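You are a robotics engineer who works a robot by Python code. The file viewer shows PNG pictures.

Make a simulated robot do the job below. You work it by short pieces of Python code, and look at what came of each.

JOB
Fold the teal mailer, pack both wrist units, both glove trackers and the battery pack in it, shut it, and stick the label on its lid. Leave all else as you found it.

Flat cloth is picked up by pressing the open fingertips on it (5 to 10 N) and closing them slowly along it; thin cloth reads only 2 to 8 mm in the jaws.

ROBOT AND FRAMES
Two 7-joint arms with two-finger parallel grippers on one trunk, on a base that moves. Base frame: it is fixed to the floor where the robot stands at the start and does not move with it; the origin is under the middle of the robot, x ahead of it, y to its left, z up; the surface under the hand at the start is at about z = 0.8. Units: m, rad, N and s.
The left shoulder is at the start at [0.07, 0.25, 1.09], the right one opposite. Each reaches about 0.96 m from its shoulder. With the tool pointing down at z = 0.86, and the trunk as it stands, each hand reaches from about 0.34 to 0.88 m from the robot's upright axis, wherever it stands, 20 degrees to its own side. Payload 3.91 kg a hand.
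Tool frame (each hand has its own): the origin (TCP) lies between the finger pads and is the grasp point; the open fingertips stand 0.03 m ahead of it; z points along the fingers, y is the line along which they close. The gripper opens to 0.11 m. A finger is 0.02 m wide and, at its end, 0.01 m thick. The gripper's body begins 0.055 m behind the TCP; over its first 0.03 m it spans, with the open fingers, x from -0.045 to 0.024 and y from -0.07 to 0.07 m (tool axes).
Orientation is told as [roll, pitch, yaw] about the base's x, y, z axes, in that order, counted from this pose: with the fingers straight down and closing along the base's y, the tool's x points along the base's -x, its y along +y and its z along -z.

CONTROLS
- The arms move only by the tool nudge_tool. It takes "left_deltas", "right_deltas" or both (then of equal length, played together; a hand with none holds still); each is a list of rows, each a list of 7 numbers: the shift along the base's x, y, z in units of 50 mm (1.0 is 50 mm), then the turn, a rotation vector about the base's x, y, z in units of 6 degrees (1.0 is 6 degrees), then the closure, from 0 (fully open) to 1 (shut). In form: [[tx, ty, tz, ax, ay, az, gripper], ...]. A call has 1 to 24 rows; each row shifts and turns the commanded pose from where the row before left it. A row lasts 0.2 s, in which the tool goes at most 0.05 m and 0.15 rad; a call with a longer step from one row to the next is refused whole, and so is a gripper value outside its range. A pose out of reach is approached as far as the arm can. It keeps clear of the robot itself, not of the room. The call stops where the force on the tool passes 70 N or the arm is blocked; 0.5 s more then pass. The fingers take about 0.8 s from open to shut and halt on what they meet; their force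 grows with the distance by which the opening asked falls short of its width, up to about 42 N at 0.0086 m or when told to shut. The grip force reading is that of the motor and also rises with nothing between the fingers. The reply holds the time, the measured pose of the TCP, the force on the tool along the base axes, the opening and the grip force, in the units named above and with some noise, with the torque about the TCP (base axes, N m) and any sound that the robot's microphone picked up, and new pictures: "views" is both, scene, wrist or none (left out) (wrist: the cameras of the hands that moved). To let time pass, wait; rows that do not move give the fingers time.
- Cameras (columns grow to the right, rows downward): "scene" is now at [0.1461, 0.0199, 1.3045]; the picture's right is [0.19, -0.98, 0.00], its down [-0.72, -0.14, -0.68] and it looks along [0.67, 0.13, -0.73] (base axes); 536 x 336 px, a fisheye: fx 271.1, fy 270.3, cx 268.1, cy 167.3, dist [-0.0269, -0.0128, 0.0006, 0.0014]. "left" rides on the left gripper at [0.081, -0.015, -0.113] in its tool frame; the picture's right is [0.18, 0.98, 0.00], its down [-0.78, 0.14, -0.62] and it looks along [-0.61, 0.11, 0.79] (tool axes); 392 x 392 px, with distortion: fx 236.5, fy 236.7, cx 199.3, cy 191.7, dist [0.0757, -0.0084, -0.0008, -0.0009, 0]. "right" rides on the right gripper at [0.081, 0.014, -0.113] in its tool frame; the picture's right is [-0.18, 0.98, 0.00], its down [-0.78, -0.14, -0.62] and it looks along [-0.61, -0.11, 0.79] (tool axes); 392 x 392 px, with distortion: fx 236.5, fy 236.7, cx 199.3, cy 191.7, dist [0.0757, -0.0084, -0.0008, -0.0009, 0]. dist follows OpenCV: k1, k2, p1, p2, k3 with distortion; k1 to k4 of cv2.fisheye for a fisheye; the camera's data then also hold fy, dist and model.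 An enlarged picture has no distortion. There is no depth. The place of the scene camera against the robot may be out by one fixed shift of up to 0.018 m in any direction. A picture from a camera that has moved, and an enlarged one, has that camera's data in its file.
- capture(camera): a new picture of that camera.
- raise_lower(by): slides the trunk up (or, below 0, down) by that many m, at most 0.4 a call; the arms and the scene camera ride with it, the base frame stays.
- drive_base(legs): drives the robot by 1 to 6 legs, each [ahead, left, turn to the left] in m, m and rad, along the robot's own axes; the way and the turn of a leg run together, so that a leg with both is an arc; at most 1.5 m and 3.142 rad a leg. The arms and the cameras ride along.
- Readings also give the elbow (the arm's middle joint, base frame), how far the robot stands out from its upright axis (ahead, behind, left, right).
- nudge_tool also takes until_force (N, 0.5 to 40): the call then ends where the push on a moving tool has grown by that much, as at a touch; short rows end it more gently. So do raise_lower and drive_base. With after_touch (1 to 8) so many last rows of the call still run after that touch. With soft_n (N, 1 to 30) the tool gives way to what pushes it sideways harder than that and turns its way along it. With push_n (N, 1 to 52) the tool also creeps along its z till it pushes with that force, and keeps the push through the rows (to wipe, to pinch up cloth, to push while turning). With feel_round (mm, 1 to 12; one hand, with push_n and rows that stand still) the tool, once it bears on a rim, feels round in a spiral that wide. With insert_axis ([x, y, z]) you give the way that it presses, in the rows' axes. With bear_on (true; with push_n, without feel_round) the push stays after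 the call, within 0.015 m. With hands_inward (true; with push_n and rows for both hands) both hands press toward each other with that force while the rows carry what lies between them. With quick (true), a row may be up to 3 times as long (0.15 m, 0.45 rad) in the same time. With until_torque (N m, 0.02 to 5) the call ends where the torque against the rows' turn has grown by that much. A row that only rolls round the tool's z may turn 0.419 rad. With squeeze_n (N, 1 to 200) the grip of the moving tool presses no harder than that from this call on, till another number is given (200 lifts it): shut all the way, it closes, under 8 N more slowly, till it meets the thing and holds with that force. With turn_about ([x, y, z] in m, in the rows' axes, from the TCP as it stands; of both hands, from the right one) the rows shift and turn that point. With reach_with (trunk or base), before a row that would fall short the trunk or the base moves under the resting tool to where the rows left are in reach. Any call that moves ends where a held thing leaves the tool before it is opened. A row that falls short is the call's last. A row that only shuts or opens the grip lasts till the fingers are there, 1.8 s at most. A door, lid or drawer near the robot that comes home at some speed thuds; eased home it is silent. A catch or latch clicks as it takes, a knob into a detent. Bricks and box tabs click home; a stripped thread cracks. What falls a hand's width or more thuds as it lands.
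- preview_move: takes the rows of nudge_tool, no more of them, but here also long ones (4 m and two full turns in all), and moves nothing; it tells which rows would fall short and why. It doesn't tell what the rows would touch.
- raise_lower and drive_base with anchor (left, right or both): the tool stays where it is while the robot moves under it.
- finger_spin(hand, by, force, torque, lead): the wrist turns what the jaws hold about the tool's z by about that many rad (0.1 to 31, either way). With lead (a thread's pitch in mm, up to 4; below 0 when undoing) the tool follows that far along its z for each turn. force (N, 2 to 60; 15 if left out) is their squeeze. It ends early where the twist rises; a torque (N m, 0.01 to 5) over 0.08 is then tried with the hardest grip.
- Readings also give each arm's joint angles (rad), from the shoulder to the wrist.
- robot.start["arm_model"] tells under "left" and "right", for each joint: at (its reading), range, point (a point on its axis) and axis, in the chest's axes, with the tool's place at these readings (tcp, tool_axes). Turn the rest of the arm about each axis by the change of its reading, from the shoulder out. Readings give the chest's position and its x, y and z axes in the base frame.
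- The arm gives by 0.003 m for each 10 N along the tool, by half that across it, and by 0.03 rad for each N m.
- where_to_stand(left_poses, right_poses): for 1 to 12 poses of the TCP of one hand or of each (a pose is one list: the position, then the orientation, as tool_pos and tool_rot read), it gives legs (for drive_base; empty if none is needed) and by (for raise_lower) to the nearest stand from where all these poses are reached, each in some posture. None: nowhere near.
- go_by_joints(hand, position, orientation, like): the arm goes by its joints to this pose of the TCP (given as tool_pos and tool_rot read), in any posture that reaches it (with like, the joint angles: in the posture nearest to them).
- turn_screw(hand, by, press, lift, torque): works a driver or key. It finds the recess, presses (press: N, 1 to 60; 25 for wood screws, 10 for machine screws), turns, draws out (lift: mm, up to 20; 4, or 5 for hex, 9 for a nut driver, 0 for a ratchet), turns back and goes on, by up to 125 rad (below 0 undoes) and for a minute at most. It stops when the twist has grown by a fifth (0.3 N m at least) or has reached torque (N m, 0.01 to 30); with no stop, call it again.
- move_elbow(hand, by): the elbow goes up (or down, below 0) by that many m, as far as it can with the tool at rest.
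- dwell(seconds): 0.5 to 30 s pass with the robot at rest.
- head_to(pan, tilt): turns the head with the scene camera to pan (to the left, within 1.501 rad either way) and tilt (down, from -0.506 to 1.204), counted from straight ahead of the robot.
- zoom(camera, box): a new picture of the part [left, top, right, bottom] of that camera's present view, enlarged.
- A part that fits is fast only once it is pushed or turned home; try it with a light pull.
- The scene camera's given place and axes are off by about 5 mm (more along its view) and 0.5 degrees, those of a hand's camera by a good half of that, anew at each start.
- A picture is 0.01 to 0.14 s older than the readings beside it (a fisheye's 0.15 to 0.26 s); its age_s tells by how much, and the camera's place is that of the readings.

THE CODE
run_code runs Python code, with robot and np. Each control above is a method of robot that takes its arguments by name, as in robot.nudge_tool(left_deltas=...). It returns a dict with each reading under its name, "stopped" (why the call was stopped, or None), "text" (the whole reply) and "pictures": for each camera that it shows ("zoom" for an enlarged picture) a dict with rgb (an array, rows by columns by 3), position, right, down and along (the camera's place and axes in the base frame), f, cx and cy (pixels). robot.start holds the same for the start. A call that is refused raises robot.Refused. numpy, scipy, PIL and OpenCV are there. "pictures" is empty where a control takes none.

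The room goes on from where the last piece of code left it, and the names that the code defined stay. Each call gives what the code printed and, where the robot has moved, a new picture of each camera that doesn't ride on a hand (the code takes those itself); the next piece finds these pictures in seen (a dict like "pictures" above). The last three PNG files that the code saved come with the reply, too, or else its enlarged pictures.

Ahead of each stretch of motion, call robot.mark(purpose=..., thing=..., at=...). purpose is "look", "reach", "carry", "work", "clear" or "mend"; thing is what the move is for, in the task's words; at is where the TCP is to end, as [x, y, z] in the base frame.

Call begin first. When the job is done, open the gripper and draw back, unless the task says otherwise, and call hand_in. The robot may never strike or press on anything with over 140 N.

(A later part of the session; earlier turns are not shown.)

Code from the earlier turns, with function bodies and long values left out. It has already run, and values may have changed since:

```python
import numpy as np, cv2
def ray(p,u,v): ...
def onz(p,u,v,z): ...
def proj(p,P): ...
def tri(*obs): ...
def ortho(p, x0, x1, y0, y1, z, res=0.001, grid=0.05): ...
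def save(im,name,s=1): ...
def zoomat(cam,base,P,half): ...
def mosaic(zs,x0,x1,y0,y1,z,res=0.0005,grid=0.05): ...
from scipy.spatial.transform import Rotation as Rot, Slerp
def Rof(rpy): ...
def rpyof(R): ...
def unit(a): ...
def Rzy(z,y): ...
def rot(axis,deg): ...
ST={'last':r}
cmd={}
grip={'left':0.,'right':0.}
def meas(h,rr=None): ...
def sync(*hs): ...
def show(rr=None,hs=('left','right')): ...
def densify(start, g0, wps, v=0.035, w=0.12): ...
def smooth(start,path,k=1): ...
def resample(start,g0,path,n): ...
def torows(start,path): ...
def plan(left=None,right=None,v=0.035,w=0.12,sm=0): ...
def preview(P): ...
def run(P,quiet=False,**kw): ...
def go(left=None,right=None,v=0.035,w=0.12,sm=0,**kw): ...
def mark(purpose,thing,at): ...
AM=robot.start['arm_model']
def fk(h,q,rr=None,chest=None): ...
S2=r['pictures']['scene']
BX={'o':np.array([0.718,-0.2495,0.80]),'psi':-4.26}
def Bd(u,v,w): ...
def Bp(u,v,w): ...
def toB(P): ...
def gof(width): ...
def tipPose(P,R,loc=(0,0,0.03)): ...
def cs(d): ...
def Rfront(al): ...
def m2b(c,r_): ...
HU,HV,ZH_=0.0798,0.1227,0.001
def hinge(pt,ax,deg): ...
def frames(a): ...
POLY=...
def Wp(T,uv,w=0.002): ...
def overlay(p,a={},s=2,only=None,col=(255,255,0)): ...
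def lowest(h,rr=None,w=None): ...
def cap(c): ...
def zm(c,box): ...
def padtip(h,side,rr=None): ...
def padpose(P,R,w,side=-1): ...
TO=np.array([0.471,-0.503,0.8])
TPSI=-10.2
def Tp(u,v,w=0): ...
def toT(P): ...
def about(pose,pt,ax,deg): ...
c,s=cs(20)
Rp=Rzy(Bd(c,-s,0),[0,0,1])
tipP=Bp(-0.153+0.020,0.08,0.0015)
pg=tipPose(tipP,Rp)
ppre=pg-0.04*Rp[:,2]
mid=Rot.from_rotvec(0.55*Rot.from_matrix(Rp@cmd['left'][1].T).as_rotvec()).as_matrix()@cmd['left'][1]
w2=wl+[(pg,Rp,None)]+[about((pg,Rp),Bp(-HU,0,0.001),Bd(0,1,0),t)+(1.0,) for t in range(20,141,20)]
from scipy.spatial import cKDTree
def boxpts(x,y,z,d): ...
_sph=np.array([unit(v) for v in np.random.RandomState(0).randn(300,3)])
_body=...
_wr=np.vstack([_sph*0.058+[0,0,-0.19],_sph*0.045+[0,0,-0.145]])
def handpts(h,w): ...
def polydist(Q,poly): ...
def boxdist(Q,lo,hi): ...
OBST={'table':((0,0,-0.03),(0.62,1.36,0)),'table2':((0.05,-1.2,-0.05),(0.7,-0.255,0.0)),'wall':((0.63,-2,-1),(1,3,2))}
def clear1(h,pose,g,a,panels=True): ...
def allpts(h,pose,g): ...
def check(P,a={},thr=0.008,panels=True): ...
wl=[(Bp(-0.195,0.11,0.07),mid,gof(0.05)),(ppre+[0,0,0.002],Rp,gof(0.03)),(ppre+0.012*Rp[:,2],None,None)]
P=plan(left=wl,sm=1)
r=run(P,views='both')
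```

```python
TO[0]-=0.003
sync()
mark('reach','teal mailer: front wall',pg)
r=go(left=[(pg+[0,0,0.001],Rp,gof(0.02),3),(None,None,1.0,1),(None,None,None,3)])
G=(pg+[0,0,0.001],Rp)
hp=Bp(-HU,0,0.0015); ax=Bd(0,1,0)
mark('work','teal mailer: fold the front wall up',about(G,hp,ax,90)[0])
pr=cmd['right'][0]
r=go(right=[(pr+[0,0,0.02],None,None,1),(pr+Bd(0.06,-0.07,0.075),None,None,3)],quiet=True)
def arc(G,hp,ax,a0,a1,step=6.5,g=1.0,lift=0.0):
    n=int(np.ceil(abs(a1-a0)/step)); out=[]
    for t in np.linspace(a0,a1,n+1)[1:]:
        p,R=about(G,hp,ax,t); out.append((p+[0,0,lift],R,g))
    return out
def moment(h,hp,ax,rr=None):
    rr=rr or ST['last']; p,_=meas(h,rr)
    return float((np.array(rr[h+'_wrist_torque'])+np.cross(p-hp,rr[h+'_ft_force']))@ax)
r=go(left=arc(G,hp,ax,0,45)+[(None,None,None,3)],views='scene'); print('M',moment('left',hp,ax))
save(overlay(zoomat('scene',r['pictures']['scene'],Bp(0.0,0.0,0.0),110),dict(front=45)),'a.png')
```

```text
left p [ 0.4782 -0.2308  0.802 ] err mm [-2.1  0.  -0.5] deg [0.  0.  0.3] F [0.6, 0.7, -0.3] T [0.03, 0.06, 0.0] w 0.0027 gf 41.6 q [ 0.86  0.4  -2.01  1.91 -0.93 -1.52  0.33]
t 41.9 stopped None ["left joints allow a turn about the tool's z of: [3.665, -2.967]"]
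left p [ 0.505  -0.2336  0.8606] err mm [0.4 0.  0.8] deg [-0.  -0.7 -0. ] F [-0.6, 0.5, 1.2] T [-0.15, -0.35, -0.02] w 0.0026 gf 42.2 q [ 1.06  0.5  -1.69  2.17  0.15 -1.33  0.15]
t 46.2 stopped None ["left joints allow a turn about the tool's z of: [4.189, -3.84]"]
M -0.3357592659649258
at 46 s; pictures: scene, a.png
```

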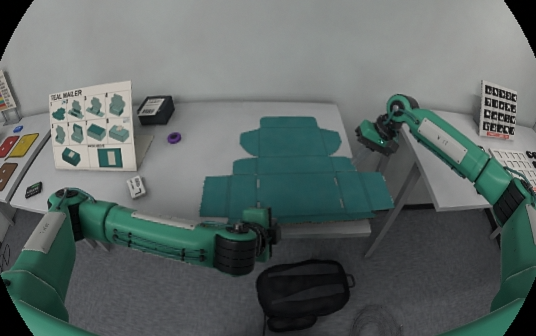

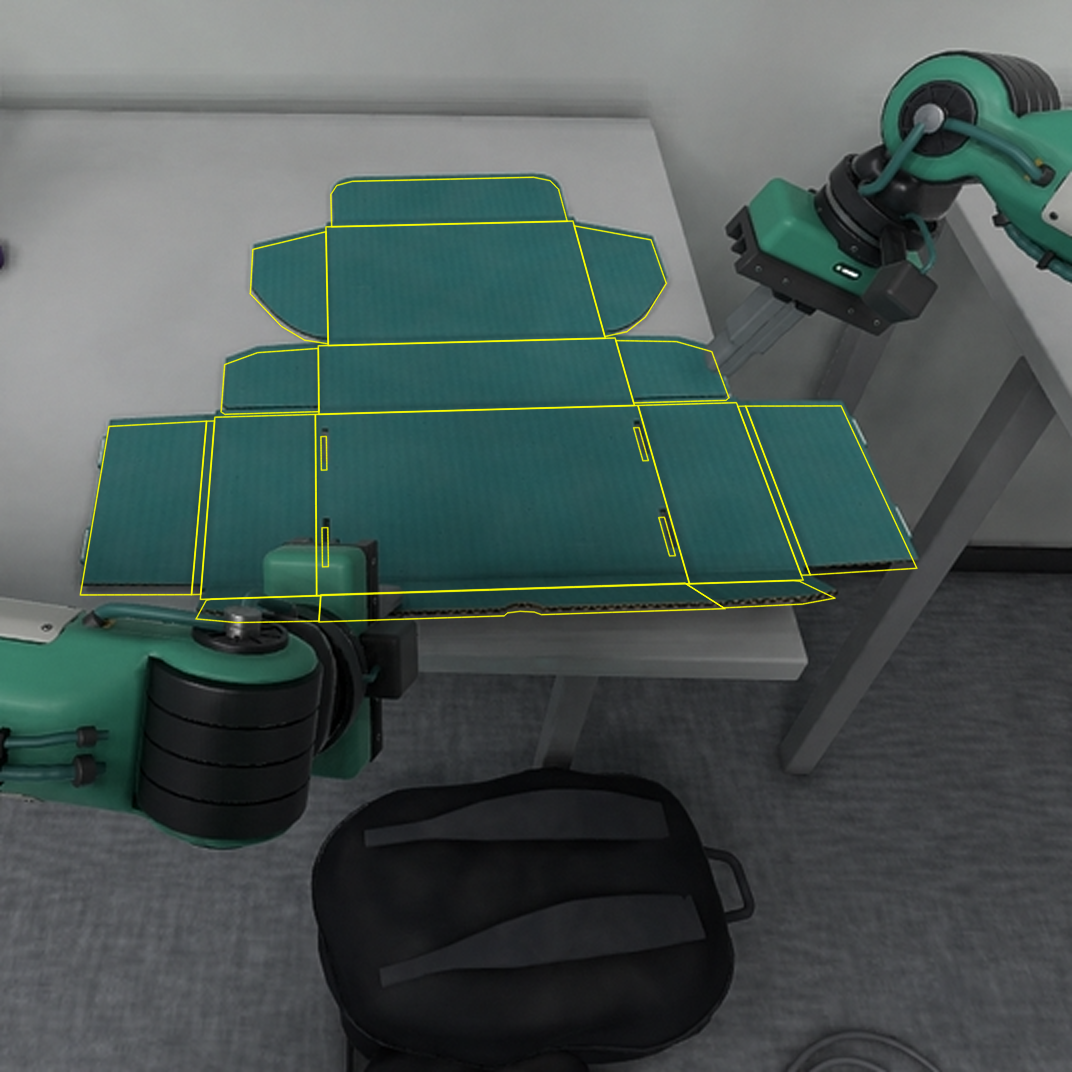

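```python
r=go(left=arc(G,hp,ax,45,90)+[(None,None,None,3)]); print('M90',moment('left',hp,ax))
P=plan(left=arc(G,hp,ax,90,130)+[(None,None,None,3)]); check(P,dict(front=110),panels=False)
r=run(P,views='both'); print('M130',moment('left',hp,ax))
save(np.hstack([overlay(r['pictures']['left'],dict(front=130),only=['front','base','eFL','eFR']),overlay(zoomat('scene',r['pictures']['scene'],Bp(0.0,0.0,0.0),100),dict(front=130),s=784/536)]),'a.png')
```

```text
left p [ 0.5625 -0.2404  0.8841] err mm [ 0.4 -0.1  1.2] deg [ 0.  -0.3 -0.2] F [0.1, 0.2, 2.2] T [-0.06, -0.19, -0.02] w 0.0026 gf 42.2 q [ 1.23  0.47 -1.48  1.78  1.34 -1.23 -0.26]
t 48.4 stopped None ["left joints allow a turn about the tool's z of: [2.618, -3.316]"]
M90 -0.19244253479935872
check 10 rows
left p [ 0.6133 -0.2467  0.8653] err mm [-0.5 -0.4  2.1] deg [ 0.   0.1 -0.3] F [0.4, -1.1, 5.7] T [-0.06, 0.09, -0.11] w 0.0024 gf 42.1 q [ 1.19  0.23 -1.38  1.07  1.95 -1.64 -0.6 ]
t 50.5 stopped None ["left joints allow a turn about the tool's z of: [2.443, -3.84]"]
M130 -0.18390678012252082
at 51 s; pictures: scene, a.png
```

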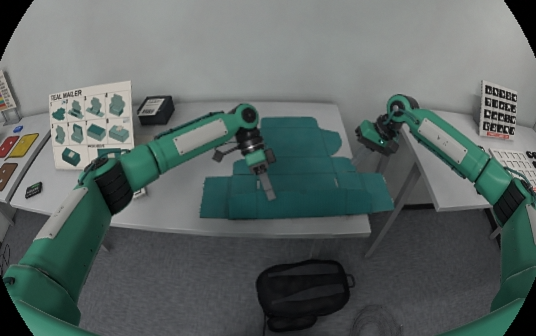

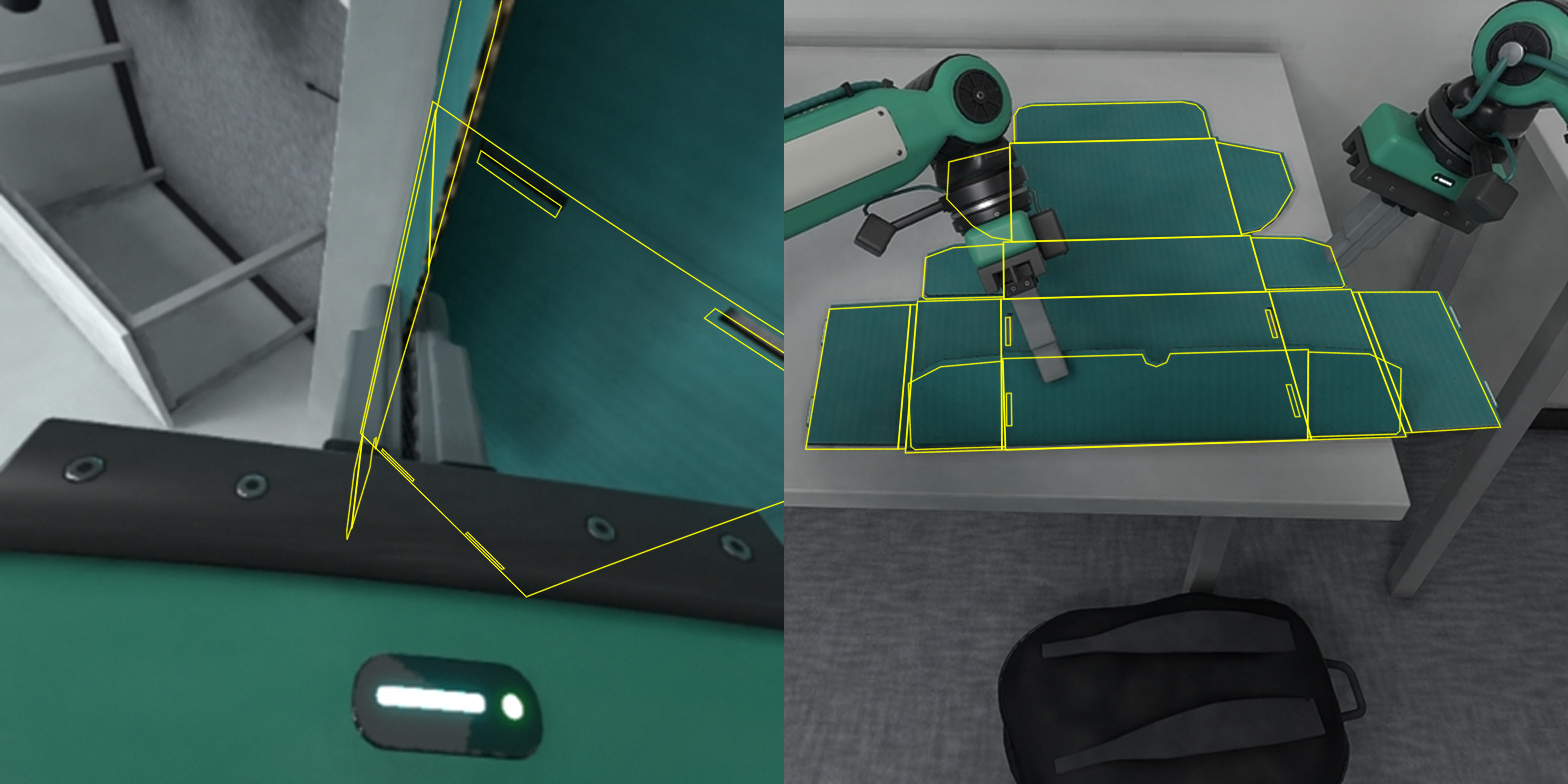

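```python
r=go(left=arc(G,hp,ax,130,110,lift=0.0015)+[(None,None,None,4)]); print('M110',moment('left',hp,ax))
r=go(left=arc(G,hp,ax,110,90,lift=0.001)+[(None,None,None,4)]); print('M90',moment('left',hp,ax))
```

```text
left p [ 0.5901 -0.2425  0.8793] err mm [0.4 1.  0.2] deg [-0.  -0.2 -0. ] F [0.4, -0.8, 2.8] T [0.1, -0.08, -0.09] w 0.0024 gf 42.2 q [ 1.21  0.38 -1.4   1.47  1.69 -1.4  -0.46]
t 52.2 stopped None ["left joints allow a turn about the tool's z of: [2.443, -3.491]"]
M110 -0.11131303405053573
left p [ 0.562  -0.2418  0.8844] err mm [-0.1 -1.5  0.5] deg [ 0.  -0.4  0.1] F [-0.1, 0.5, -0.4] T [-0.01, -0.02, 0.08] w 0.0024 gf 42.0 q [ 1.24  0.47 -1.48  1.79  1.34 -1.23 -0.25]
t 53.9 stopped None ["left joints allow a turn about the tool's z of: [2.793, -3.316]"]
M90 -0.033584527567186606
at 54 s; pictures: scene
```

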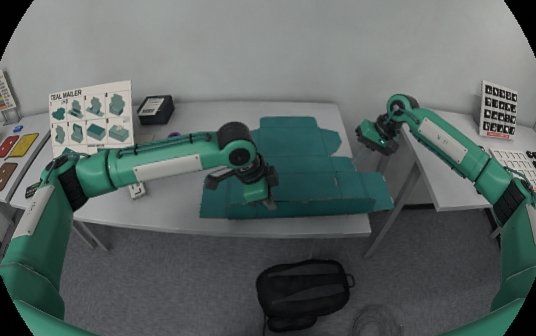

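```python
BX0=dict(o=BX['o'].copy(),psi=BX['psi'])
# grip pose in the box frame at 0 deg
RB=rot([0,0,1],BX['psi']); Gb=(toB(G[0]),RB.T@G[1])
def fromB(pb,Rb,o=None,psi=None):
    o=BX['o'] if o is None else o; RB=rot([0,0,1],BX['psi'] if psi is None else psi); return o+RB@pb,RB@Rb
o2=Tp(0.112,0.155); psi2=-12.0
angs=list(np.linspace(90,141,9)[1:])+[141]+list(np.linspace(141,91,9)[1:])
wps=[]
for i,t in enumerate(angs):
    s=min(1,(i+1)/len(angs)); s=3*s*s-2*s**3
    pb,Rb=about(Gb,np.array([-HU,0,0.0015]),[0,1,0],t)
    p,R=fromB(pb+[0,0,0.001+0.002*(t-90)/50],Rb,BX0['o']+(o2-BX0['o'])*s,BX0['psi']+(psi2-BX0['psi'])*s)
    wps.append((p,R,1.0))
P=plan(left=wps+[(None,None,None,4)]); check(P,panels=False); preview(P); print(o2)
```

```text
check 21 rows
preview 21 rows: every row is in reach
[ 0.60567804 -0.37028317  0.8       ]
at 54 s; pictures: scene
```

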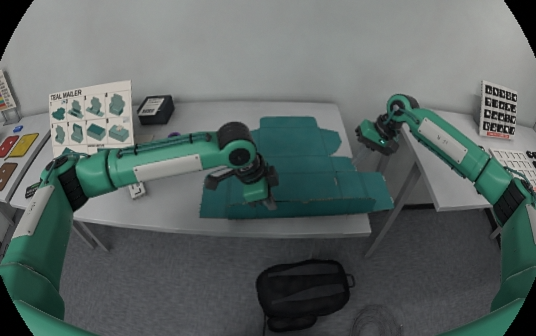

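```python
mark('work','teal mailer: fold the front wall up',P['left'][-1][0])
r=run(P,views='both')
BX['o']=o2.copy(); BX['psi']=psi2
print('M',moment('left',Bp(-HU,0,0.0015),Bd(0,1,0)))
AN=dict(front=91)
S=r['pictures']['scene']
save(overlay(zoomat('scene',S,Bp(0.05,0.0,0.0),110),AN),'a.png')
```

```text
left p [ 0.5486 -0.2666  0.8857] err mm [-0.2 -0.7  1.8] deg [ 0.1 -0.2 -0.1] F [-0.6, 0.0, 2.1] T [-0.15, -0.03, 0.12] w 0.0023 gf 41.5 q [ 1.26  0.41 -1.51  1.75  1.4  -1.23 -0.32]
t 58.2 stopped None ["left joints allow a turn about the tool's z of: [2.618, -3.665]"]
M -0.11501304062629598
at 58 s; pictures: scene, a.png
```

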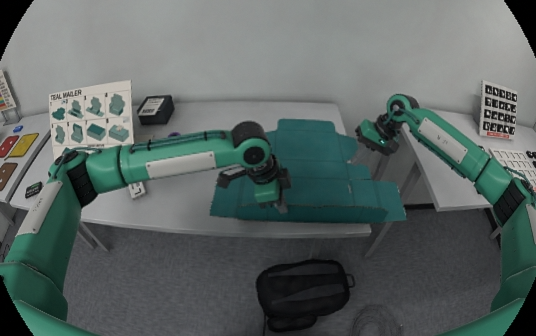

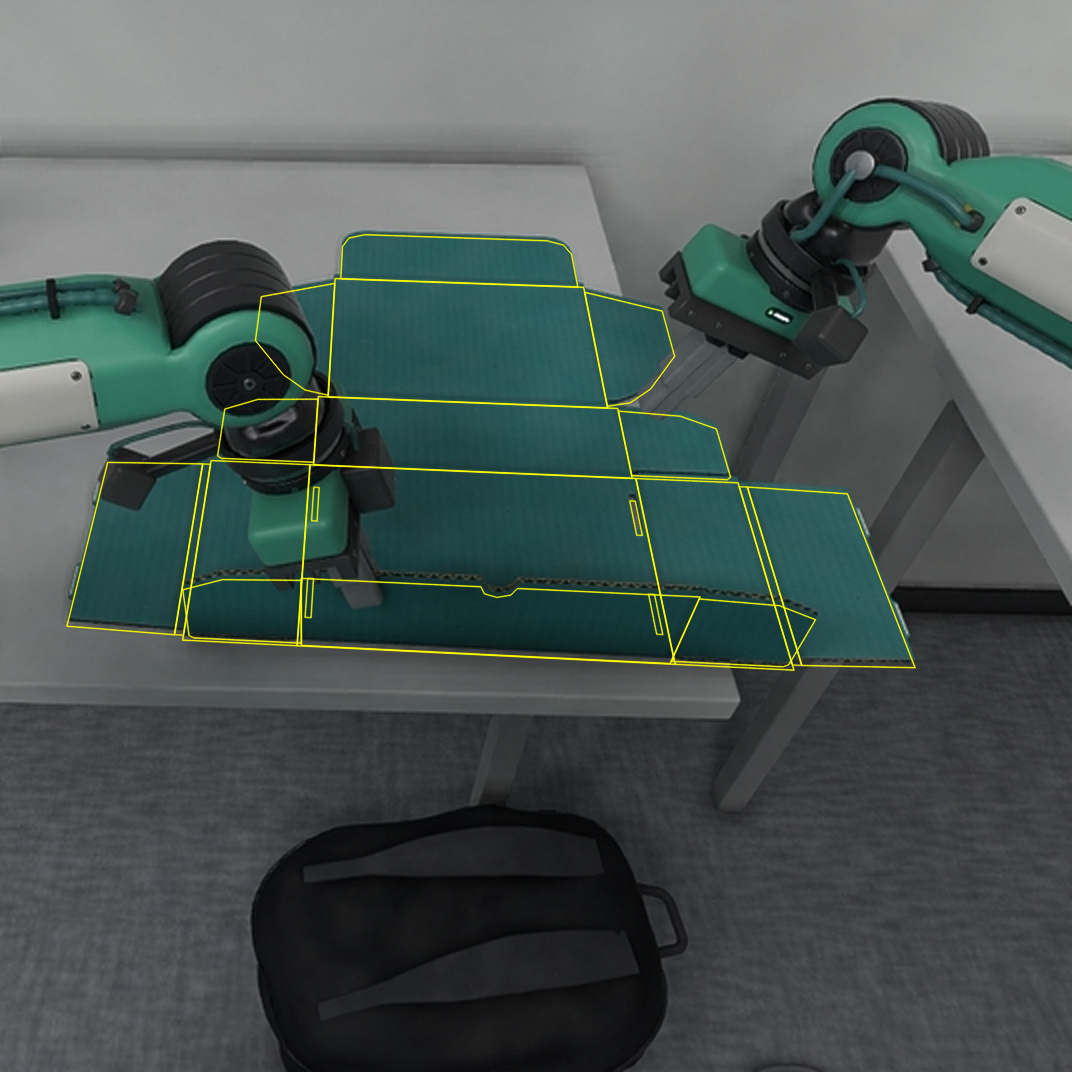

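```python
ZH_=0.0015
def fixp(p):
    q=dict(p); q['position']=np.array(p['position'])+np.array([-0.003,0,0]); return q
def szoom(P,half,S=None):
    S=S or cap('scene'); return fixp(zoomat('scene',S,P,half))
def panelpose(k,a,tipuv,zdir,ysign=1,w=0.0015,extra=None):
    # tool pose for a pinch on panel k (flat coords), in the world
    T=frames(a)[k]; Rl=Rzy([zdir[0],zdir[1],0],[0,0,ysign])
    if extra is not None: Rl=extra@Rl
    Rb=T[:3,:3]@Rl; tb=(T@np.array([tipuv[0],tipuv[1],w,1]))[:3]
    return fromB(tb-Rb@np.array([0,0,0.03]),Rb)
sync()
def earBR(th,ph,sg=28,rg=0.043,d=0.036):
    c,s=cs(sg); return panelpose('eBR',dict(back=th,eBR=ph),(HU+rg,-0.12-d),(-s,c))
PH0=27
pE,RE=earBR(0,PH0)
def preclose(ph,gap=0.0,d=0.036):
    # upper pad tip on the ear (at angle ph), lower pad at the ear's end
    c,s=cs(ph); up=Bp(HU+0.043,-0.12-d*c,0.003+d*s+gap); W=(0.074-d+0.006)*np.sin(np.radians(PH0-ph))+0.003+2*gap
    return tipPose(up,RE,(0,W/2,0.03)),RE,gof(W)
p1=preclose(0,0.007)
pout=(p1[0]+Bd(0.0,-0.045,0.0),RE,p1[2])
wr=[(pout[0]+Bd(-0.02,0.0,0.06),RE,p1[2]),pout,(pout[0]+Bd(0,0.01,0),None,None)]
P=plan(right=wr,sm=1); check(P,AN); preview(P)
seq=[(t,PH0*max(0,1-t/75)) for t in np.arange(7,141,7)]
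P2=plan(right=wr+[p1,preclose(0),preclose(13),(pE,RE,1.0)]); check(P2,AN)
P3=plan(right=wr+[(pE,RE,1.0)]+[earBR(t,ph)+(1.0,) for t,ph in seq]); preview(P3)
P4={'right':[earBR(t,ph)+(gof(0.004),) for t,ph in seq]}
check(P4,lambda i:dict(front=91,back=seq[i][0],eBR=seq[i][1]))
```

```text
check 10 rows
   ('right', 'f+', 'eBR') [(9, 6)]
preview 10 rows: right hand would fall short: row 4, 5, 6, 7, 8, 9, 10 (row 4: joint 7 at its end (1 is at the shoulder); short by 0.007 m and 0.052 rad; no clear posture reaches the last pose from here; it does with the base 0.1 m ahead and 0.0 to the left and the trunk moved by -0.15; with reach_with the robot looks for a place from which the rows are in reach)
check 14 rows
   ('right', 'f+', 'eBR') [(8, 6), (9, 6), (10, 6), (11, -1), (12, 7)]
   ('right', 'f+', 'table') [(10, 8), (11, 1)]
   ('right', 'f-', 'eBR') [(11, 3), (12, -1), (13, 5)]
   ('right', 'f-', 'table') [(12, 6), (13, 7)]
preview 52 rows: right hand would fall short: row 2, 3, 4, 5, 6, 7, 8, 9, 10, 11, 12, 13, 14, 15, 16, 17, 18, 19, 20, 21, 22, 23, 24 (row 2: joint 7 at its end (1 is at the shoulder); short by 0.015 m and 0.105 rad; another posture of the arm reaches the last pose; with reach_with the robot looks for a place from which the rows are in reach)
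check 20 rows
   ('right', 'f+', 'eBR') ((0, 1), '..', (0, 1), '..', (19, 1))
   ('right', 'f-', 'eBR') ((0, 0), '..', (0, 0), '..', (19, 0))
   ('right', 'body', 'iR') [(18, -1), (19, -1)]
at 58 s; pictures: scene
```

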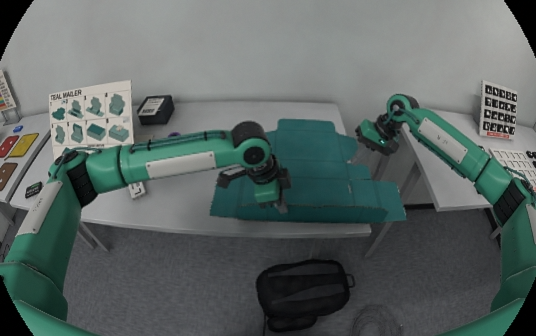

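```python
def rodr(a,t):
    K=np.array([[0,-a[2],a[1]],[a[2],0,-a[0]],[-a[1],a[0],0]]); return np.eye(3)+np.sin(t)*K+(1-np.cos(t))*K@K
_AM={h:dict(ax=[unit(a) for a in AM[h]['axis']],pt=[np.array(p) for p in AM[h]['point']],at=np.array(AM[h]['at']),tcp=np.array(AM[h]['tcp']),TA=np.array(AM[h]['tool_axes']).T,rg=np.array(AM[h]['range'])) for h in ('left','right')}
def chest_now(): rr=ST['last']; return np.array(rr['chest position']),np.array(rr['chest axes']).T.copy()
def chest_at(x,y,hd,z): return np.array([x,y,z]),rot([0,0,1],np.degrees(hd))
def fk2(h,q,ch):
    m=_AM[h]; C,CA=ch; R=CA.copy(); t=C.copy(); pts=np.zeros((7,3)); axs=np.zeros((7,3))
    for i in range(7):
        pts[i]=R@m['pt'][i]+t; axs[i]=R@m['ax'][i]
        Ri=rodr(m['ax'][i],q[i]-m['at'][i]); t=t+R@(m['pt'][i]-Ri@m['pt'][i]); R=R@Ri
    return R@m['tcp']+t,R@m['TA'],pts,axs
print(chest_now(),fk2('right',ST['last']['right_joint angles'],chest_now())[0],cmd['right'][0])
```

```text
(array([ 0.0328, -0.1589,  1.1885]), array([[ 9.887e-01,  1.502e-01,  3.900e-03],
       [-1.502e-01,  9.887e-01, -1.500e-03],
       [-4.100e-03,  8.000e-04,  1.000e+00]])) [ 0.65116892 -0.51093254  0.90596917] [ 0.6527 -0.5107  0.9053]
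at 58 s; pictures: none, as the robot has not moved
```

```python
def ik(h,q0,pose,ch,it=40,null=0.15):
    m=_AM[h]; q=np.array(q0,float); lo,hi=m['rg'][:,0]+0.03,m['rg'][:,1]-0.03; mid=(lo+hi)/2; half=(hi-lo)/2
    for k in range(it):
        p,R,pts,axs=fk2(h,q,ch)
        e=np.r_[pose[0]-p,0.25*Rot.from_matrix(pose[1]@R.T).as_rotvec()]
        if k>2 and np.linalg.norm(e)<2e-4: break
        J=np.vstack([np.cross(axs,p-pts).T,0.25*axs.T])
        x=(q-mid)/half; Wt=1/(1+30*np.clip(np.abs(x)-0.8,0,1)*5)
        Ji=(Wt[:,None]*J.T)@np.linalg.inv((J*Wt)@J.T+1e-4*np.eye(6))
        dq=Ji@e
        if k<3: dq+=(np.eye(7)-np.linalg.pinv(J)@J)@(-null*x**5)
        n=np.abs(dq).max(); dq*=min(1,0.3/max(n,1e-9)); q=np.clip(q+dq,lo,hi)
    p,R,pts,axs=fk2(h,q,ch)
    return q,np.linalg.norm(np.r_[pose[0]-p,0.25*Rot.from_matrix(pose[1]@R.T).as_rotvec()]),pts
def follow(h,q0,path,ch=None,verbose=True,every=3):
    ch=ch or chest_now(); q=np.array(q0,float); out=[]
    for i,w in enumerate(path):
        q,e,pts=ik(h,q,w,ch); out.append((q,e,pts))
        if verbose and (i%every==0 or i==len(path)-1): print(i,np.round(q,2),'err %.3f'%e,'elbow',np.round(pts[3],2),'wrist',np.round(pts[5],2))
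    return out
def sols(h,pose,ch=None,n=25,seed=0):
    ch=ch or chest_now(); rs=np.random.RandomState(seed); m=_AM[h]; res=[]; q0=np.array(ST['last'][h+'_joint angles'])
    for _ in range(n):
        q=q0.copy(); q[:4]+=rs.randn(4)*0.3; q[4:]=rs.uniform(m['rg'][4:,0],m['rg'][4:,1])
        q,e,pts=ik(h,q,pose,ch,it=80)
        if e<0.002: res.append((q,pts))
    return res
def earBR(th,ph,sg=28,rg=0.043,d=0.036,ys=1):
    c,s=cs(sg); return panelpose('eBR',dict(back=th,eBR=ph),(HU+rg,-0.12-d),(-s,c),ysign=ys)
for ys in (1,-1):
  for sg in (10,28):
    print('ysign',ys,'sigma',sg)
    path=[earBR(t,ph,sg,ys=ys) for t,ph in [(0,PH0)]+seq]
    seen_=set()
    for q,pts in sols('right',path[0],n=14):
        key=(np.sign(q[5]),np.sign(q[6]))
        if key in seen_: continue
        seen_.add(key)
        o=follow('right',q,path,verbose=False); print('  ',np.round(q,2),'->',np.round(o[-1][0],2),'maxerr %.3f'%max(x[1] for x in o),'elbow',np.round(pts[3],2),np.round(o[-1][2][3],2))
```

```text
ysign 1 sigma 10
   [ 0.96  0.3   0.06  0.46  1.15 -1.89 -0.23] -> [ 0.42  0.45 -0.01  1.14  1.86 -1.56 -2.43] maxerr 0.000 elbow [ 0.36 -0.58  0.98] [ 0.2  -0.61  0.87]
   [ 1.35  0.46 -2.37  0.46  0.24  1.55  2.63] -> [ 0.78  0.89 -1.15  1.14 -0.3   1.15  0.31] maxerr 0.000 elbow [ 0.38 -0.63  1.1 ] [ 0.21 -0.74  1.  ]
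ysign 1 sigma 28
ysign -1 sigma 10
   [ 1.16  0.52 -1.46  0.46 -0.57  1.58 -0.32] -> [ 0.51  0.72 -0.54  1.14 -0.79  1.29 -2.59] maxerr 0.000 elbow [ 0.36 -0.65  1.05] [ 0.18 -0.7   0.93]
   [ 1.12  0.51 -1.26  0.46  2.38 -1.61  2.85] -> [ 0.42  0.5  -0.11  1.14  1.96 -1.5   0.69] maxerr 0.000 elbow [ 0.35 -0.64  1.04] [ 0.19 -0.63  0.88]
ysign -1 sigma 28
at 58 s; pictures: none, as the robot has not moved
```

```python
def phof(t): return float(np.interp(t,[0,30,80,100,145],[PH0,24,2,-6,-24]))
TH=list(np.arange(0,141,7.0))
def Rlean(du,dv,yaw=0):
    # tool whose top leans by du (deg, toward +u) and dv (deg, toward +v); yaw 0: camera toward the robot
    z=unit([-np.tan(np.radians(du)),-np.tan(np.radians(dv)),-1]); y=rot([0,0,1],yaw)@np.array([0,1.,0])
    z0=np.array([0,0,-1.]); axv=np.cross(z0,z); Rt=np.eye(3) if np.linalg.norm(axv)<1e-9 else Rot.from_rotvec(unit(axv)*np.arccos(z@z0)).as_matrix()
    return rot([0,0,1],BX['psi'])@Rt@Rzy(z0,y)
def TP(u,v,w,R,loc=(0,0,0.03)): return (tipPose(Bp(u,v,w),R,loc),R)
keysR={'hook':TP(0,-0.25,-0.02,Rlean(-10,-55)),'earBR0':TP(0.10,-0.175,0.03,Rlean(0,-45)),'earBR1':TP(0.04,-0.08,0.02,Rlean(-35,0)),'holdR':TP(0,-0.03,0.003,Rlean(-10,-25))}
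keysL={'earBL0':TP(0.10,0.175,0.03,Rlean(0,45)),'earBL1':TP(0.04,0.08,0.02,Rlean(-35,0)),'holdL':TP(0,0.02,0.003,Rlean(-10,25)),'hookL':TP(0,0.25,0.005,Rlean(0,55))}
for name,ch in dict(now=chest_now(),low=chest_at(0.033,-0.159,-0.15,1.09),A=chest_at(0.05,-0.25,-0.05,1.15),B=chest_at(0.05,-0.2,-0.05,1.12),C=chest_at(0.05,-0.28,-0.15,1.15)).items():
    print(name)
    for sg in (15,25):
        path=[earBR(t,phof(t),sg,rg=0.05,ys=-1) for t in TH]
        q,e,_=ik('right',[1.16,0.52,-1.46,0.6,-0.57,1.58,-0.32],path[0],ch,it=80)
        o=follow('right',q,path,ch,verbose=False); print('  sg',sg,np.round(q,2),'->',np.round(o[-1][0],2),'maxerr %.3f'%max(x[1] for x in o),'elbow',np.round(o[0][2][3],2),np.round(o[-1][2][3],2))
    for h,keys in (('right',keysR),('left',keysL)):
        for k,ps in keys.items():
            q,e,pts=ik(h,ST['last'][h+'_joint angles'],ps,ch,it=80); print('    ',k,np.round(q,2),'%.3f'%e)
```

```text
now
  sg 15 [ 1.2   0.34 -1.51  0.1  -0.58  1.79 -0.42] -> [ 0.79  0.83 -0.88  1.2  -0.93  1.3  -2.5 ] maxerr 0.009 elbow [ 0.4  -0.58  1.05] [ 0.22 -0.73  1.  ]
  sg 25 [ 1.21  0.32 -1.56  0.1  -0.61  1.88 -0.42] -> [ 0.79  0.93 -0.95  1.37 -0.99  1.07 -2.4 ] maxerr 0.035 elbow [ 0.4  -0.58  1.05] [ 0.2  -0.75  1.02]
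     hook [ 0.31  0.64 -0.02  1.32 -1.57  1.58 -2.97] 0.046
     earBR0 [ 0.83  0.7  -0.69  1.1  -1.44  1.45 -2.97] 0.000
     earBR1 [ 1.18  0.79 -1.58  1.9  -2.54  1.21 -1.77] 0.000
     holdR [ 1.05  0.8  -1.36  1.75 -1.84  1.02 -2.19] 0.000
     earBL0 [ 1.11  0.42 -1.24  1.07  1.88 -1.13  0.33] 0.000
     earBL1 [ 1.06  0.22 -1.43  1.6   0.49 -1.43  1.31] 0.000
     holdL [ 1.09  0.25 -1.4   1.48  1.14 -1.11  1.12] 0.000
     hookL [ 0.91  0.73 -1.19  1.4   2.07 -1.02  0.18] 0.000
low
  sg 15 [ 1.3   0.56 -1.49  0.54 -0.57  1.69 -0.19] -> [ 0.91  0.93 -0.91  1.34 -0.87  1.3  -2.34] maxerr 0.000 elbow [ 0.37 -0.66  1.  ] [ 0.22 -0.76  0.95]
  sg 25 [ 1.35  0.33 -1.98  0.11 -0.19  1.98 -0.34] -> [ 1.01  1.04 -1.1   1.5  -0.89  1.06 -2.27] maxerr 0.013 elbow [ 0.41 -0.58  1.  ] [ 0.2  -0.78  0.98]
     hook [ 0.37  0.8  -0.1   1.47 -1.4   1.56 -2.97] 0.000
     earBR0 [ 1.06  0.84 -0.95  1.22 -1.21  1.4  -2.85] 0.000
     earBR1 [ 1.28  0.82 -1.47  1.99 -2.38  1.36 -1.85] 0.000
     holdR [ 1.18  0.84 -1.31  1.85 -1.73  1.16 -2.13] 0.000
     earBL0 [ 1.23  0.47 -1.23  1.19  1.9  -1.2   0.48] 0.000
     earBL1 [ 1.23  0.23 -1.41  1.69  0.66 -1.54  1.33] 0.000
     holdL [ 1.23  0.27 -1.36  1.57  1.25 -1.22  1.19] 0.000
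     hookL [ 1.03  0.8  -1.18  1.54  2.08 -1.07  0.36] 0.000
A
  sg 15 [ 1.15  0.77 -1.46  0.98 -0.57  1.36 -0.12] -> [ 0.65  1.   -0.82  1.57 -0.94  1.06 -2.3 ] maxerr 0.000 elbow [ 0.37 -0.78  1.03] [ 0.24 -0.84  0.98]
  sg 25 [ 1.19  0.63 -1.49  0.74 -0.57  1.62 -0.17] -> [ 0.71  1.09 -0.94  1.71 -1.05  0.85 -2.16] maxerr 0.000 elbow [ 0.4  -0.74  1.03] [ 0.23 -0.86  1.01]
     hook [ 0.09  0.97 -0.22  1.7  -1.27  1.15 -2.97] 0.000
     earBR0 [ 0.87  0.95 -0.97  1.49 -1.25  1.16 -2.72] 0.000
     earBR1 [ 1.21  0.75 -1.58  2.05 -2.53  1.44 -1.59] 0.000
     holdR [ 1.09  0.82 -1.38  1.94 -1.96  1.07 -1.87] 0.000
     earBL0 [ 1.15  0.48 -1.25  1.16  1.93 -1.22  0.31] 0.000
     earBL1 [ 1.1   0.34 -1.43  1.79  0.56 -1.45  1.26] 0.000
     holdL [ 1.13  0.36 -1.39  1.66  1.21 -1.16  1.09] 0.000
     hookL [ 0.97  0.79 -1.21  1.42  2.14 -1.14  0.13] 0.000
B
  sg 15 [ 1.2   0.81 -1.45  0.92 -0.56  1.47 -0.13] -> [ 0.7   1.08 -0.83  1.53 -0.84  1.15 -2.34] maxerr 0.000 elbow [ 0.36 -0.74  1.02] [ 0.23 -0.81  0.97]
  sg 25 [ 1.24  0.67 -1.51  0.66 -0.55  1.73 -0.19] -> [ 0.73  1.16 -0.9   1.67 -0.96  0.94 -2.23] maxerr 0.000 elbow [ 0.4  -0.7   1.02] [ 0.21 -0.82  1.  ]
     hook [ 0.07  0.9   0.01  1.64 -1.32  1.37 -2.97] 0.000
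     earBR0 [ 0.9   1.01 -0.92  1.44 -1.19  1.25 -2.79] 0.000
     earBR1 [ 1.23  0.88 -1.52  2.1  -2.47  1.4  -1.68] 0.000
     holdR [ 1.11  0.93 -1.33  1.97 -1.85  1.09 -1.97] 0.000
     earBL0 [ 1.19  0.41 -1.25  1.16  1.9  -1.21  0.4 ] 0.000
     earBL1 [ 1.17  0.22 -1.43  1.72  0.6  -1.5   1.29] 0.000
     holdL [ 1.18  0.24 -1.39  1.6   1.23 -1.2   1.14] 0.000
     hookL [ 1.01  0.73 -1.2   1.48  2.08 -1.11  0.27] 0.000
C
  sg 15 [ 1.19  0.58 -1.48  0.9  -0.59  1.36 -0.09] -> [ 0.76  0.82 -0.9   1.54 -1.05  1.08 -2.22] maxerr 0.000 elbow [ 0.37 -0.79  1.02] [ 0.24 -0.85  0.95]
  sg 25 [ 1.22  0.43 -1.51  0.62 -0.59  1.64 -0.16] -> [ 0.82  0.9  -1.02  1.68 -1.18  0.88 -2.06] maxerr 0.000 elbow [ 0.4  -0.74  1.02] [ 0.23 -0.87  0.98]
     hook [ 0.4   0.97 -0.63  1.69 -1.24  1.03 -2.93] 0.000
     earBR0 [ 0.96  0.78 -1.05  1.44 -1.31  1.17 -2.68] 0.000
     earBR1 [ 1.25  0.55 -1.61  1.95 -2.52  1.45 -1.59] 0.000
     holdR [ 1.13  0.62 -1.42  1.85 -1.97  1.1  -1.86] 0.000
     earBL0 [ 1.11  0.7  -1.23  1.28  1.97 -1.19  0.3 ] 0.000
     earBL1 [ 1.07  0.53 -1.4   1.93  0.56 -1.46  1.3 ] 0.000
     holdL [ 1.1   0.56 -1.37  1.8   1.21 -1.14  1.12] 0.000
     hookL [ 0.91  0.99 -1.19  1.5   2.22 -1.11  0.07] 0.000
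at 58 s; pictures: none, as the robot has not moved
```

```python
def phof(t): return float(np.interp(t,[0,30,85,110,145],[PH0,24,0,-2,-12]))
for name,ch in dict(A=chest_at(0.039,-0.25,-0.05,1.19),A2=chest_at(0.039,-0.25,-0.05,1.14)).items():
    print(name)
    for sg in (15,22):
        path=[earBR(t,phof(t),sg,rg=0.047,ys=1) for t in TH]
        q,e,_=ik('right',[1.1,0.6,-1.0,0.8,2.0,-1.6,-0.2],path[0],ch,it=80)
        o=follow('right',q,path,ch,verbose=False); print('  sg',sg,np.round(q,2),'->',np.round(o[-1][0],2),'maxerr %.3f'%max(x[1] for x in o),'elbow',np.round(o[0][2][3],2),np.round(o[-1][2][3],2))
    for k,ps in keysR.items():
        q,e,pts=ik('right',[1.1,0.6,-1.3,1.5,1.6,-1.2,0.5],ps,ch,it=80); print('    ',k,np.round(q,2),'%.3f'%e)
path=[earBR(t,phof(t),20,rg=0.047,ys=1)+(gof(0.004),) for t in TH]
check({'right':path},lambda i:dict(front=91,back=TH[i],eBR=phof(TH[i])),thr=0.02)
```

```text
A
  sg 15 [ 0.9   0.62 -0.89  0.84  2.13 -1.54 -0.06] -> [ 0.26  0.58 -0.12  1.49  1.81 -1.32 -2.25] maxerr 0.000 elbow [ 0.35 -0.74  0.99] [ 0.19 -0.73  0.87]
  sg 22 [ 0.99  0.54 -0.98  0.64  2.15 -1.69 -0.14] -> [ 0.22  0.64 -0.17  1.6   1.75 -1.17 -2.17] maxerr 0.000 elbow [ 0.38 -0.71  1.01] [ 0.17 -0.75  0.88]
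     hook [ 0.53  1.19 -0.99  1.6   2.3  -0.82 -0.12] 0.000
     earBR0 [ 0.9   0.92 -1.08  1.4   1.95 -1.09  0.32] 0.000
     earBR1 [ 1.1   0.72 -1.53  1.97  0.53 -1.4   1.51] 0.000
     holdR [ 1.02  0.78 -1.38  1.86  1.14 -1.03  1.22] 0.000
A2
  sg 15 [ 0.93  0.68 -0.88  0.95  2.15 -1.53  0.05] -> [ 0.29  0.62 -0.11  1.58  1.82 -1.32 -2.14] maxerr 0.000 elbow [ 0.35 -0.75  0.95] [ 0.2  -0.74  0.83]
  sg 22 [ 1.    0.6  -0.94  0.79  2.16 -1.69 -0.01] -> [ 0.26  0.69 -0.16  1.68  1.76 -1.17 -2.06] maxerr 0.000 elbow [ 0.37 -0.73  0.97] [ 0.18 -0.76  0.85]
     hook [ 0.59  1.26 -0.99  1.68  2.3  -0.84 -0.03] 0.000
     earBR0 [ 0.97  0.96 -1.07  1.46  1.95 -1.14  0.4 ] 0.000
     earBR1 [ 1.19  0.74 -1.51  2.03  0.62 -1.46  1.5 ] 0.000
     holdR [ 1.09  0.8  -1.35  1.92  1.2  -1.1   1.25] 0.000
check 21 rows
   ('right', 'f+', 'eBR') ((0, 1), '..', (0, 1), '..', (20, 1))
   ('right', 'f+', 'table') [(0, 18)]
   ('right', 'f-', 'eBR') ((0, 0), '..', (0, 0), '..', (20, 0))
   ('right', 'f-', 'table') [(0, 7), (1, 13), (2, 19)]
   ('right', 'body', 'iR') [(17, 17), (18, 10), (19, 4), (20, -1)]
at 58 s; pictures: none, as the robot has not moved
```

```python
sync()
pl,Rl=cmd['left']
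waitL=TP(-0.115,0.30,0.10,Rlean(-5,10,-30))
mark('clear','teal mailer: front wall',waitL[0])
P=plan(left=[(pl,None,gof(0.03),2),(pl-0.045*Rl[:,2],None,None,2),waitL+(1.0,)],sm=1); check(P,AN)
r=run(P)
mark('reach','teal mailer: back wall',pE)
x,y,hd=r['robot x, y, heading']; dpsi=-0.05-hd
d=rot([0,0,1],-np.degrees(hd+dpsi/2))@np.array([0.033-x,-0.25-y,0])
r=robot.drive_base(legs=[[float(d[0]),float(d[1]),float(dpsi)]]); ST['last']=r; sync(); print(r['robot x, y, heading']); show()
r=robot.head_to(pan=-0.15,tilt=0.85); ST['last']=r; sync()
save(overlay(szoom(Bp(0.05,0,0),110,r['pictures']['scene']),AN),'a.png')
```

```text
check 13 rows
   ('left', 'f+', 'front') [(0, 8)]
   ('left', 'f-', 'front') [(0, 5)]
left p [ 0.5534 -0.0452  0.9284] err mm [-0.7  2.1 -1. ] deg [-0.   0.1 -0.1] F [-0.5, 0.1, -1.1] T [0.0, 0.01, -0.02] w 0.0 gf 32.4 q [ 1.31  0.92 -1.46  2.09  1.38 -1.36  0.58]
t 61.5 stopped None ["left joints allow a turn about the tool's z of: [3.491, -2.443]"]
[0.0317, -0.2507, -0.051]
left p [ 0.5458 -0.0884  0.9286] err mm [0. 0. 0.] deg [0. 0. 0.] F [-0.6, -0.4, 0.3] T [-0.02, 0.02, 0.0] w 0.0 gf 32.3 q [ 1.31  0.92 -1.46  2.09  1.38 -1.37  0.58]
right p [ 0.6882 -0.5412  0.9037] err mm [0. 0. 0.] deg [0. 0. 0.] F [0.0, -0.6, -0.1] T [-0.01, -0.01, 0.01] w 0.0001 gf 32.4 q [ 1.17  0.8  -1.22  1.44 -1.51  1.31 -2.52]
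t 63.3 stopped None []
at 64 s; pictures: scene, a.png
```

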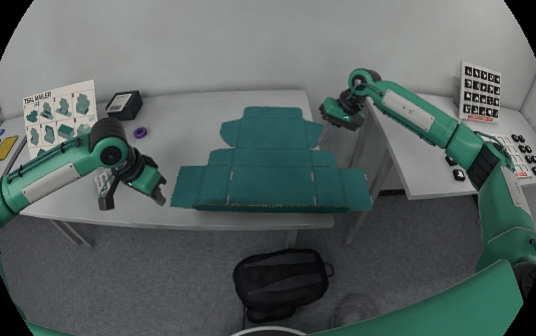

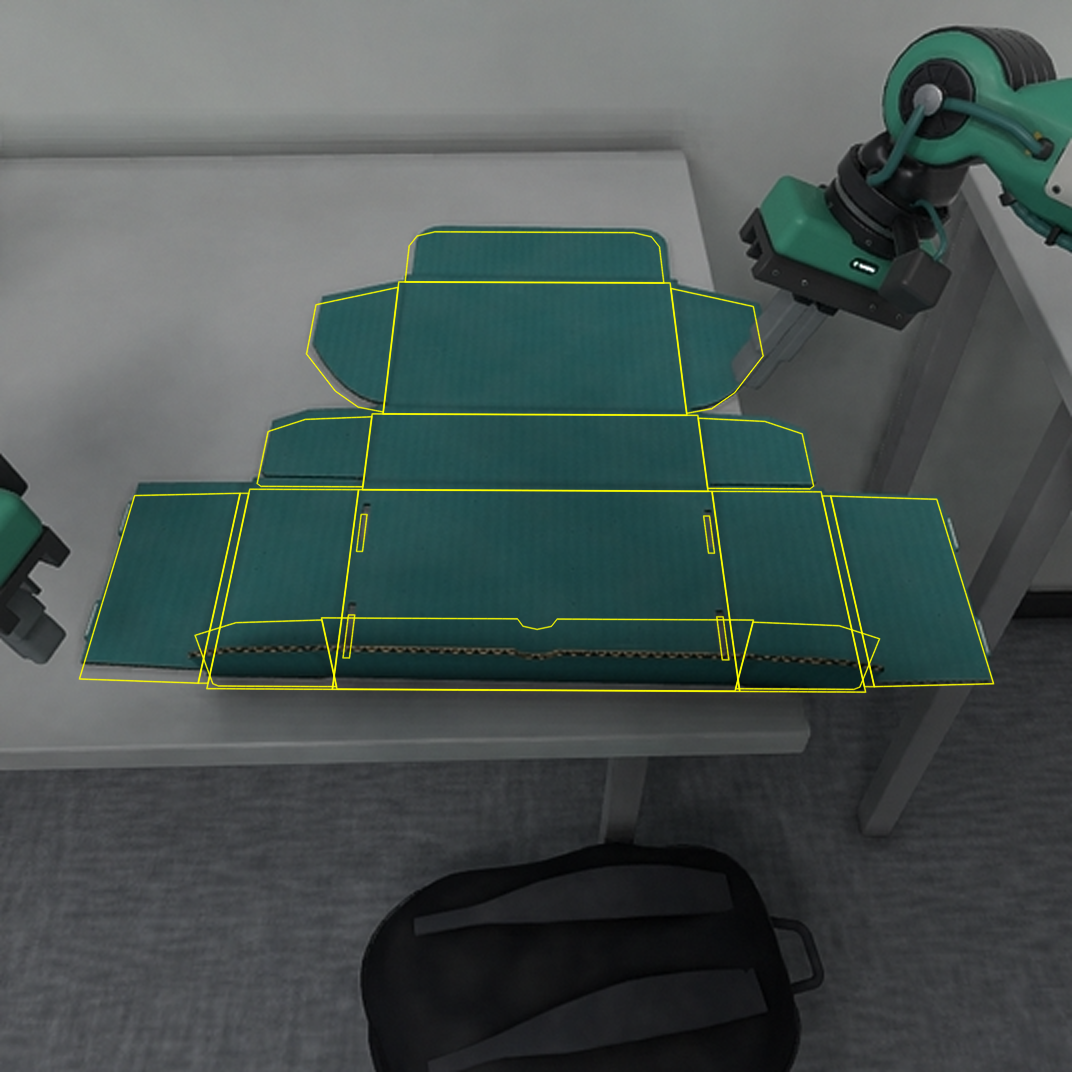

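```python
from scipy.optimize import least_squares
def Wp(T,uv,w=0.003): return Bp(*(T@np.array([uv[0],uv[1],w,1]))[:3])
def fit(obs,a,free,pose=True,apply=True):
    # obs: (picture, panel, (u,v[,w]), (col,row), scale)
    o0=BX['o'].copy(); ps0=BX['psi']
    def setx(x):
        b_=dict(a)
        if pose: BX['o']=o0+[x[0]/1000,x[1]/1000,0]; BX['psi']=ps0+x[2]
        for k,v in zip(free,x[3:]): b_[k]=v
        return b_
    def res(x):
        F=frames(setx(x)); out=[]
        for p,k,uv,px,s in obs:
            P_=Wp(F[k],uv,*uv[2:]); out+=list(proj(p,P_)[0]-((np.array(px)+0.5)/s-0.5))
        return np.r_[out,1e-3*np.array(x[:3])]
    so=least_squares(res,[0,0,0]+[a.get(k,0) for k in free],diff_step=None,x_scale=1.0,jac='3-point')
    b_=setx(so.x); print('o',np.round(BX['o'],4),'psi %.2f'%BX['psi'],{k:round(float(b_[k]),1) for k in free},'res',np.round(so.fun[:-3],1))
    if not apply: BX['o']=o0; BX['psi']=ps0
    return b_
Sx=r['pictures']['scene']
Zq=szoom(Bp(0.0,0,0),75,Sx); save(Zq['rgb'],'a.png',2)
```

```text
at 64 s; pictures: a.png
```

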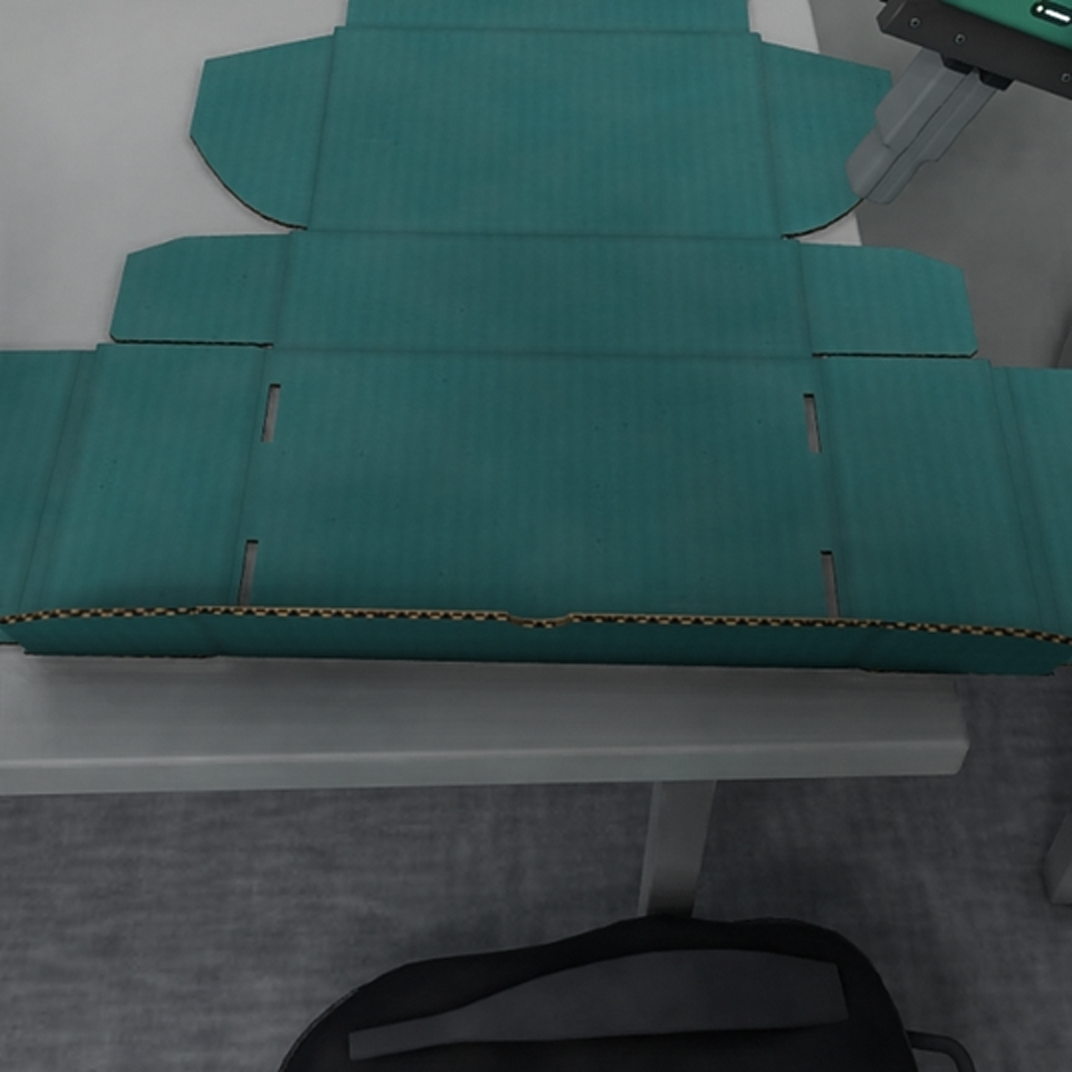

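```python
obs=[(Zq,'base',(.0575,.1167),(276,384),2),(Zq,'base',(.0575,-.1167),(809,394),2),(Zq,'base',(-.0255,.1167),(252,540),2),(Zq,'base',(-.0255,-.1167),(826,550),2),
(Zq,'front',(-.153,.011),(510,612),2),(Zq,'front',(-.153,-.011),(570,613),2),(Zq,'lid',(.3075,.112),(336,27),2),(Zq,'lid',(.3075,-.112),(760,34),2)]
AN=fit(obs,dict(front=70),['front'])
r=robot.dwell(seconds=5); ST['last']=r
Zq2=szoom(Bp(0.0,0,0),75,Sx)
Zq2=fixp(robot.zoom(camera='scene',box=[200,160,340,230])['pictures']['zoom'])
save(overlay(Zq2,AN),'a.png')
```

```text
o [ 0.6112 -0.3725  0.8   ] psi -12.92 {'front': 71.1} res [-0.2  0.5  0.2  0.1  0.6  0.2  0.6  0.4 -1.2 -0.1  0.2  0.   0.1 -0.7
 -0.3 -1.2]
at 69 s; pictures: scene, a.png
```

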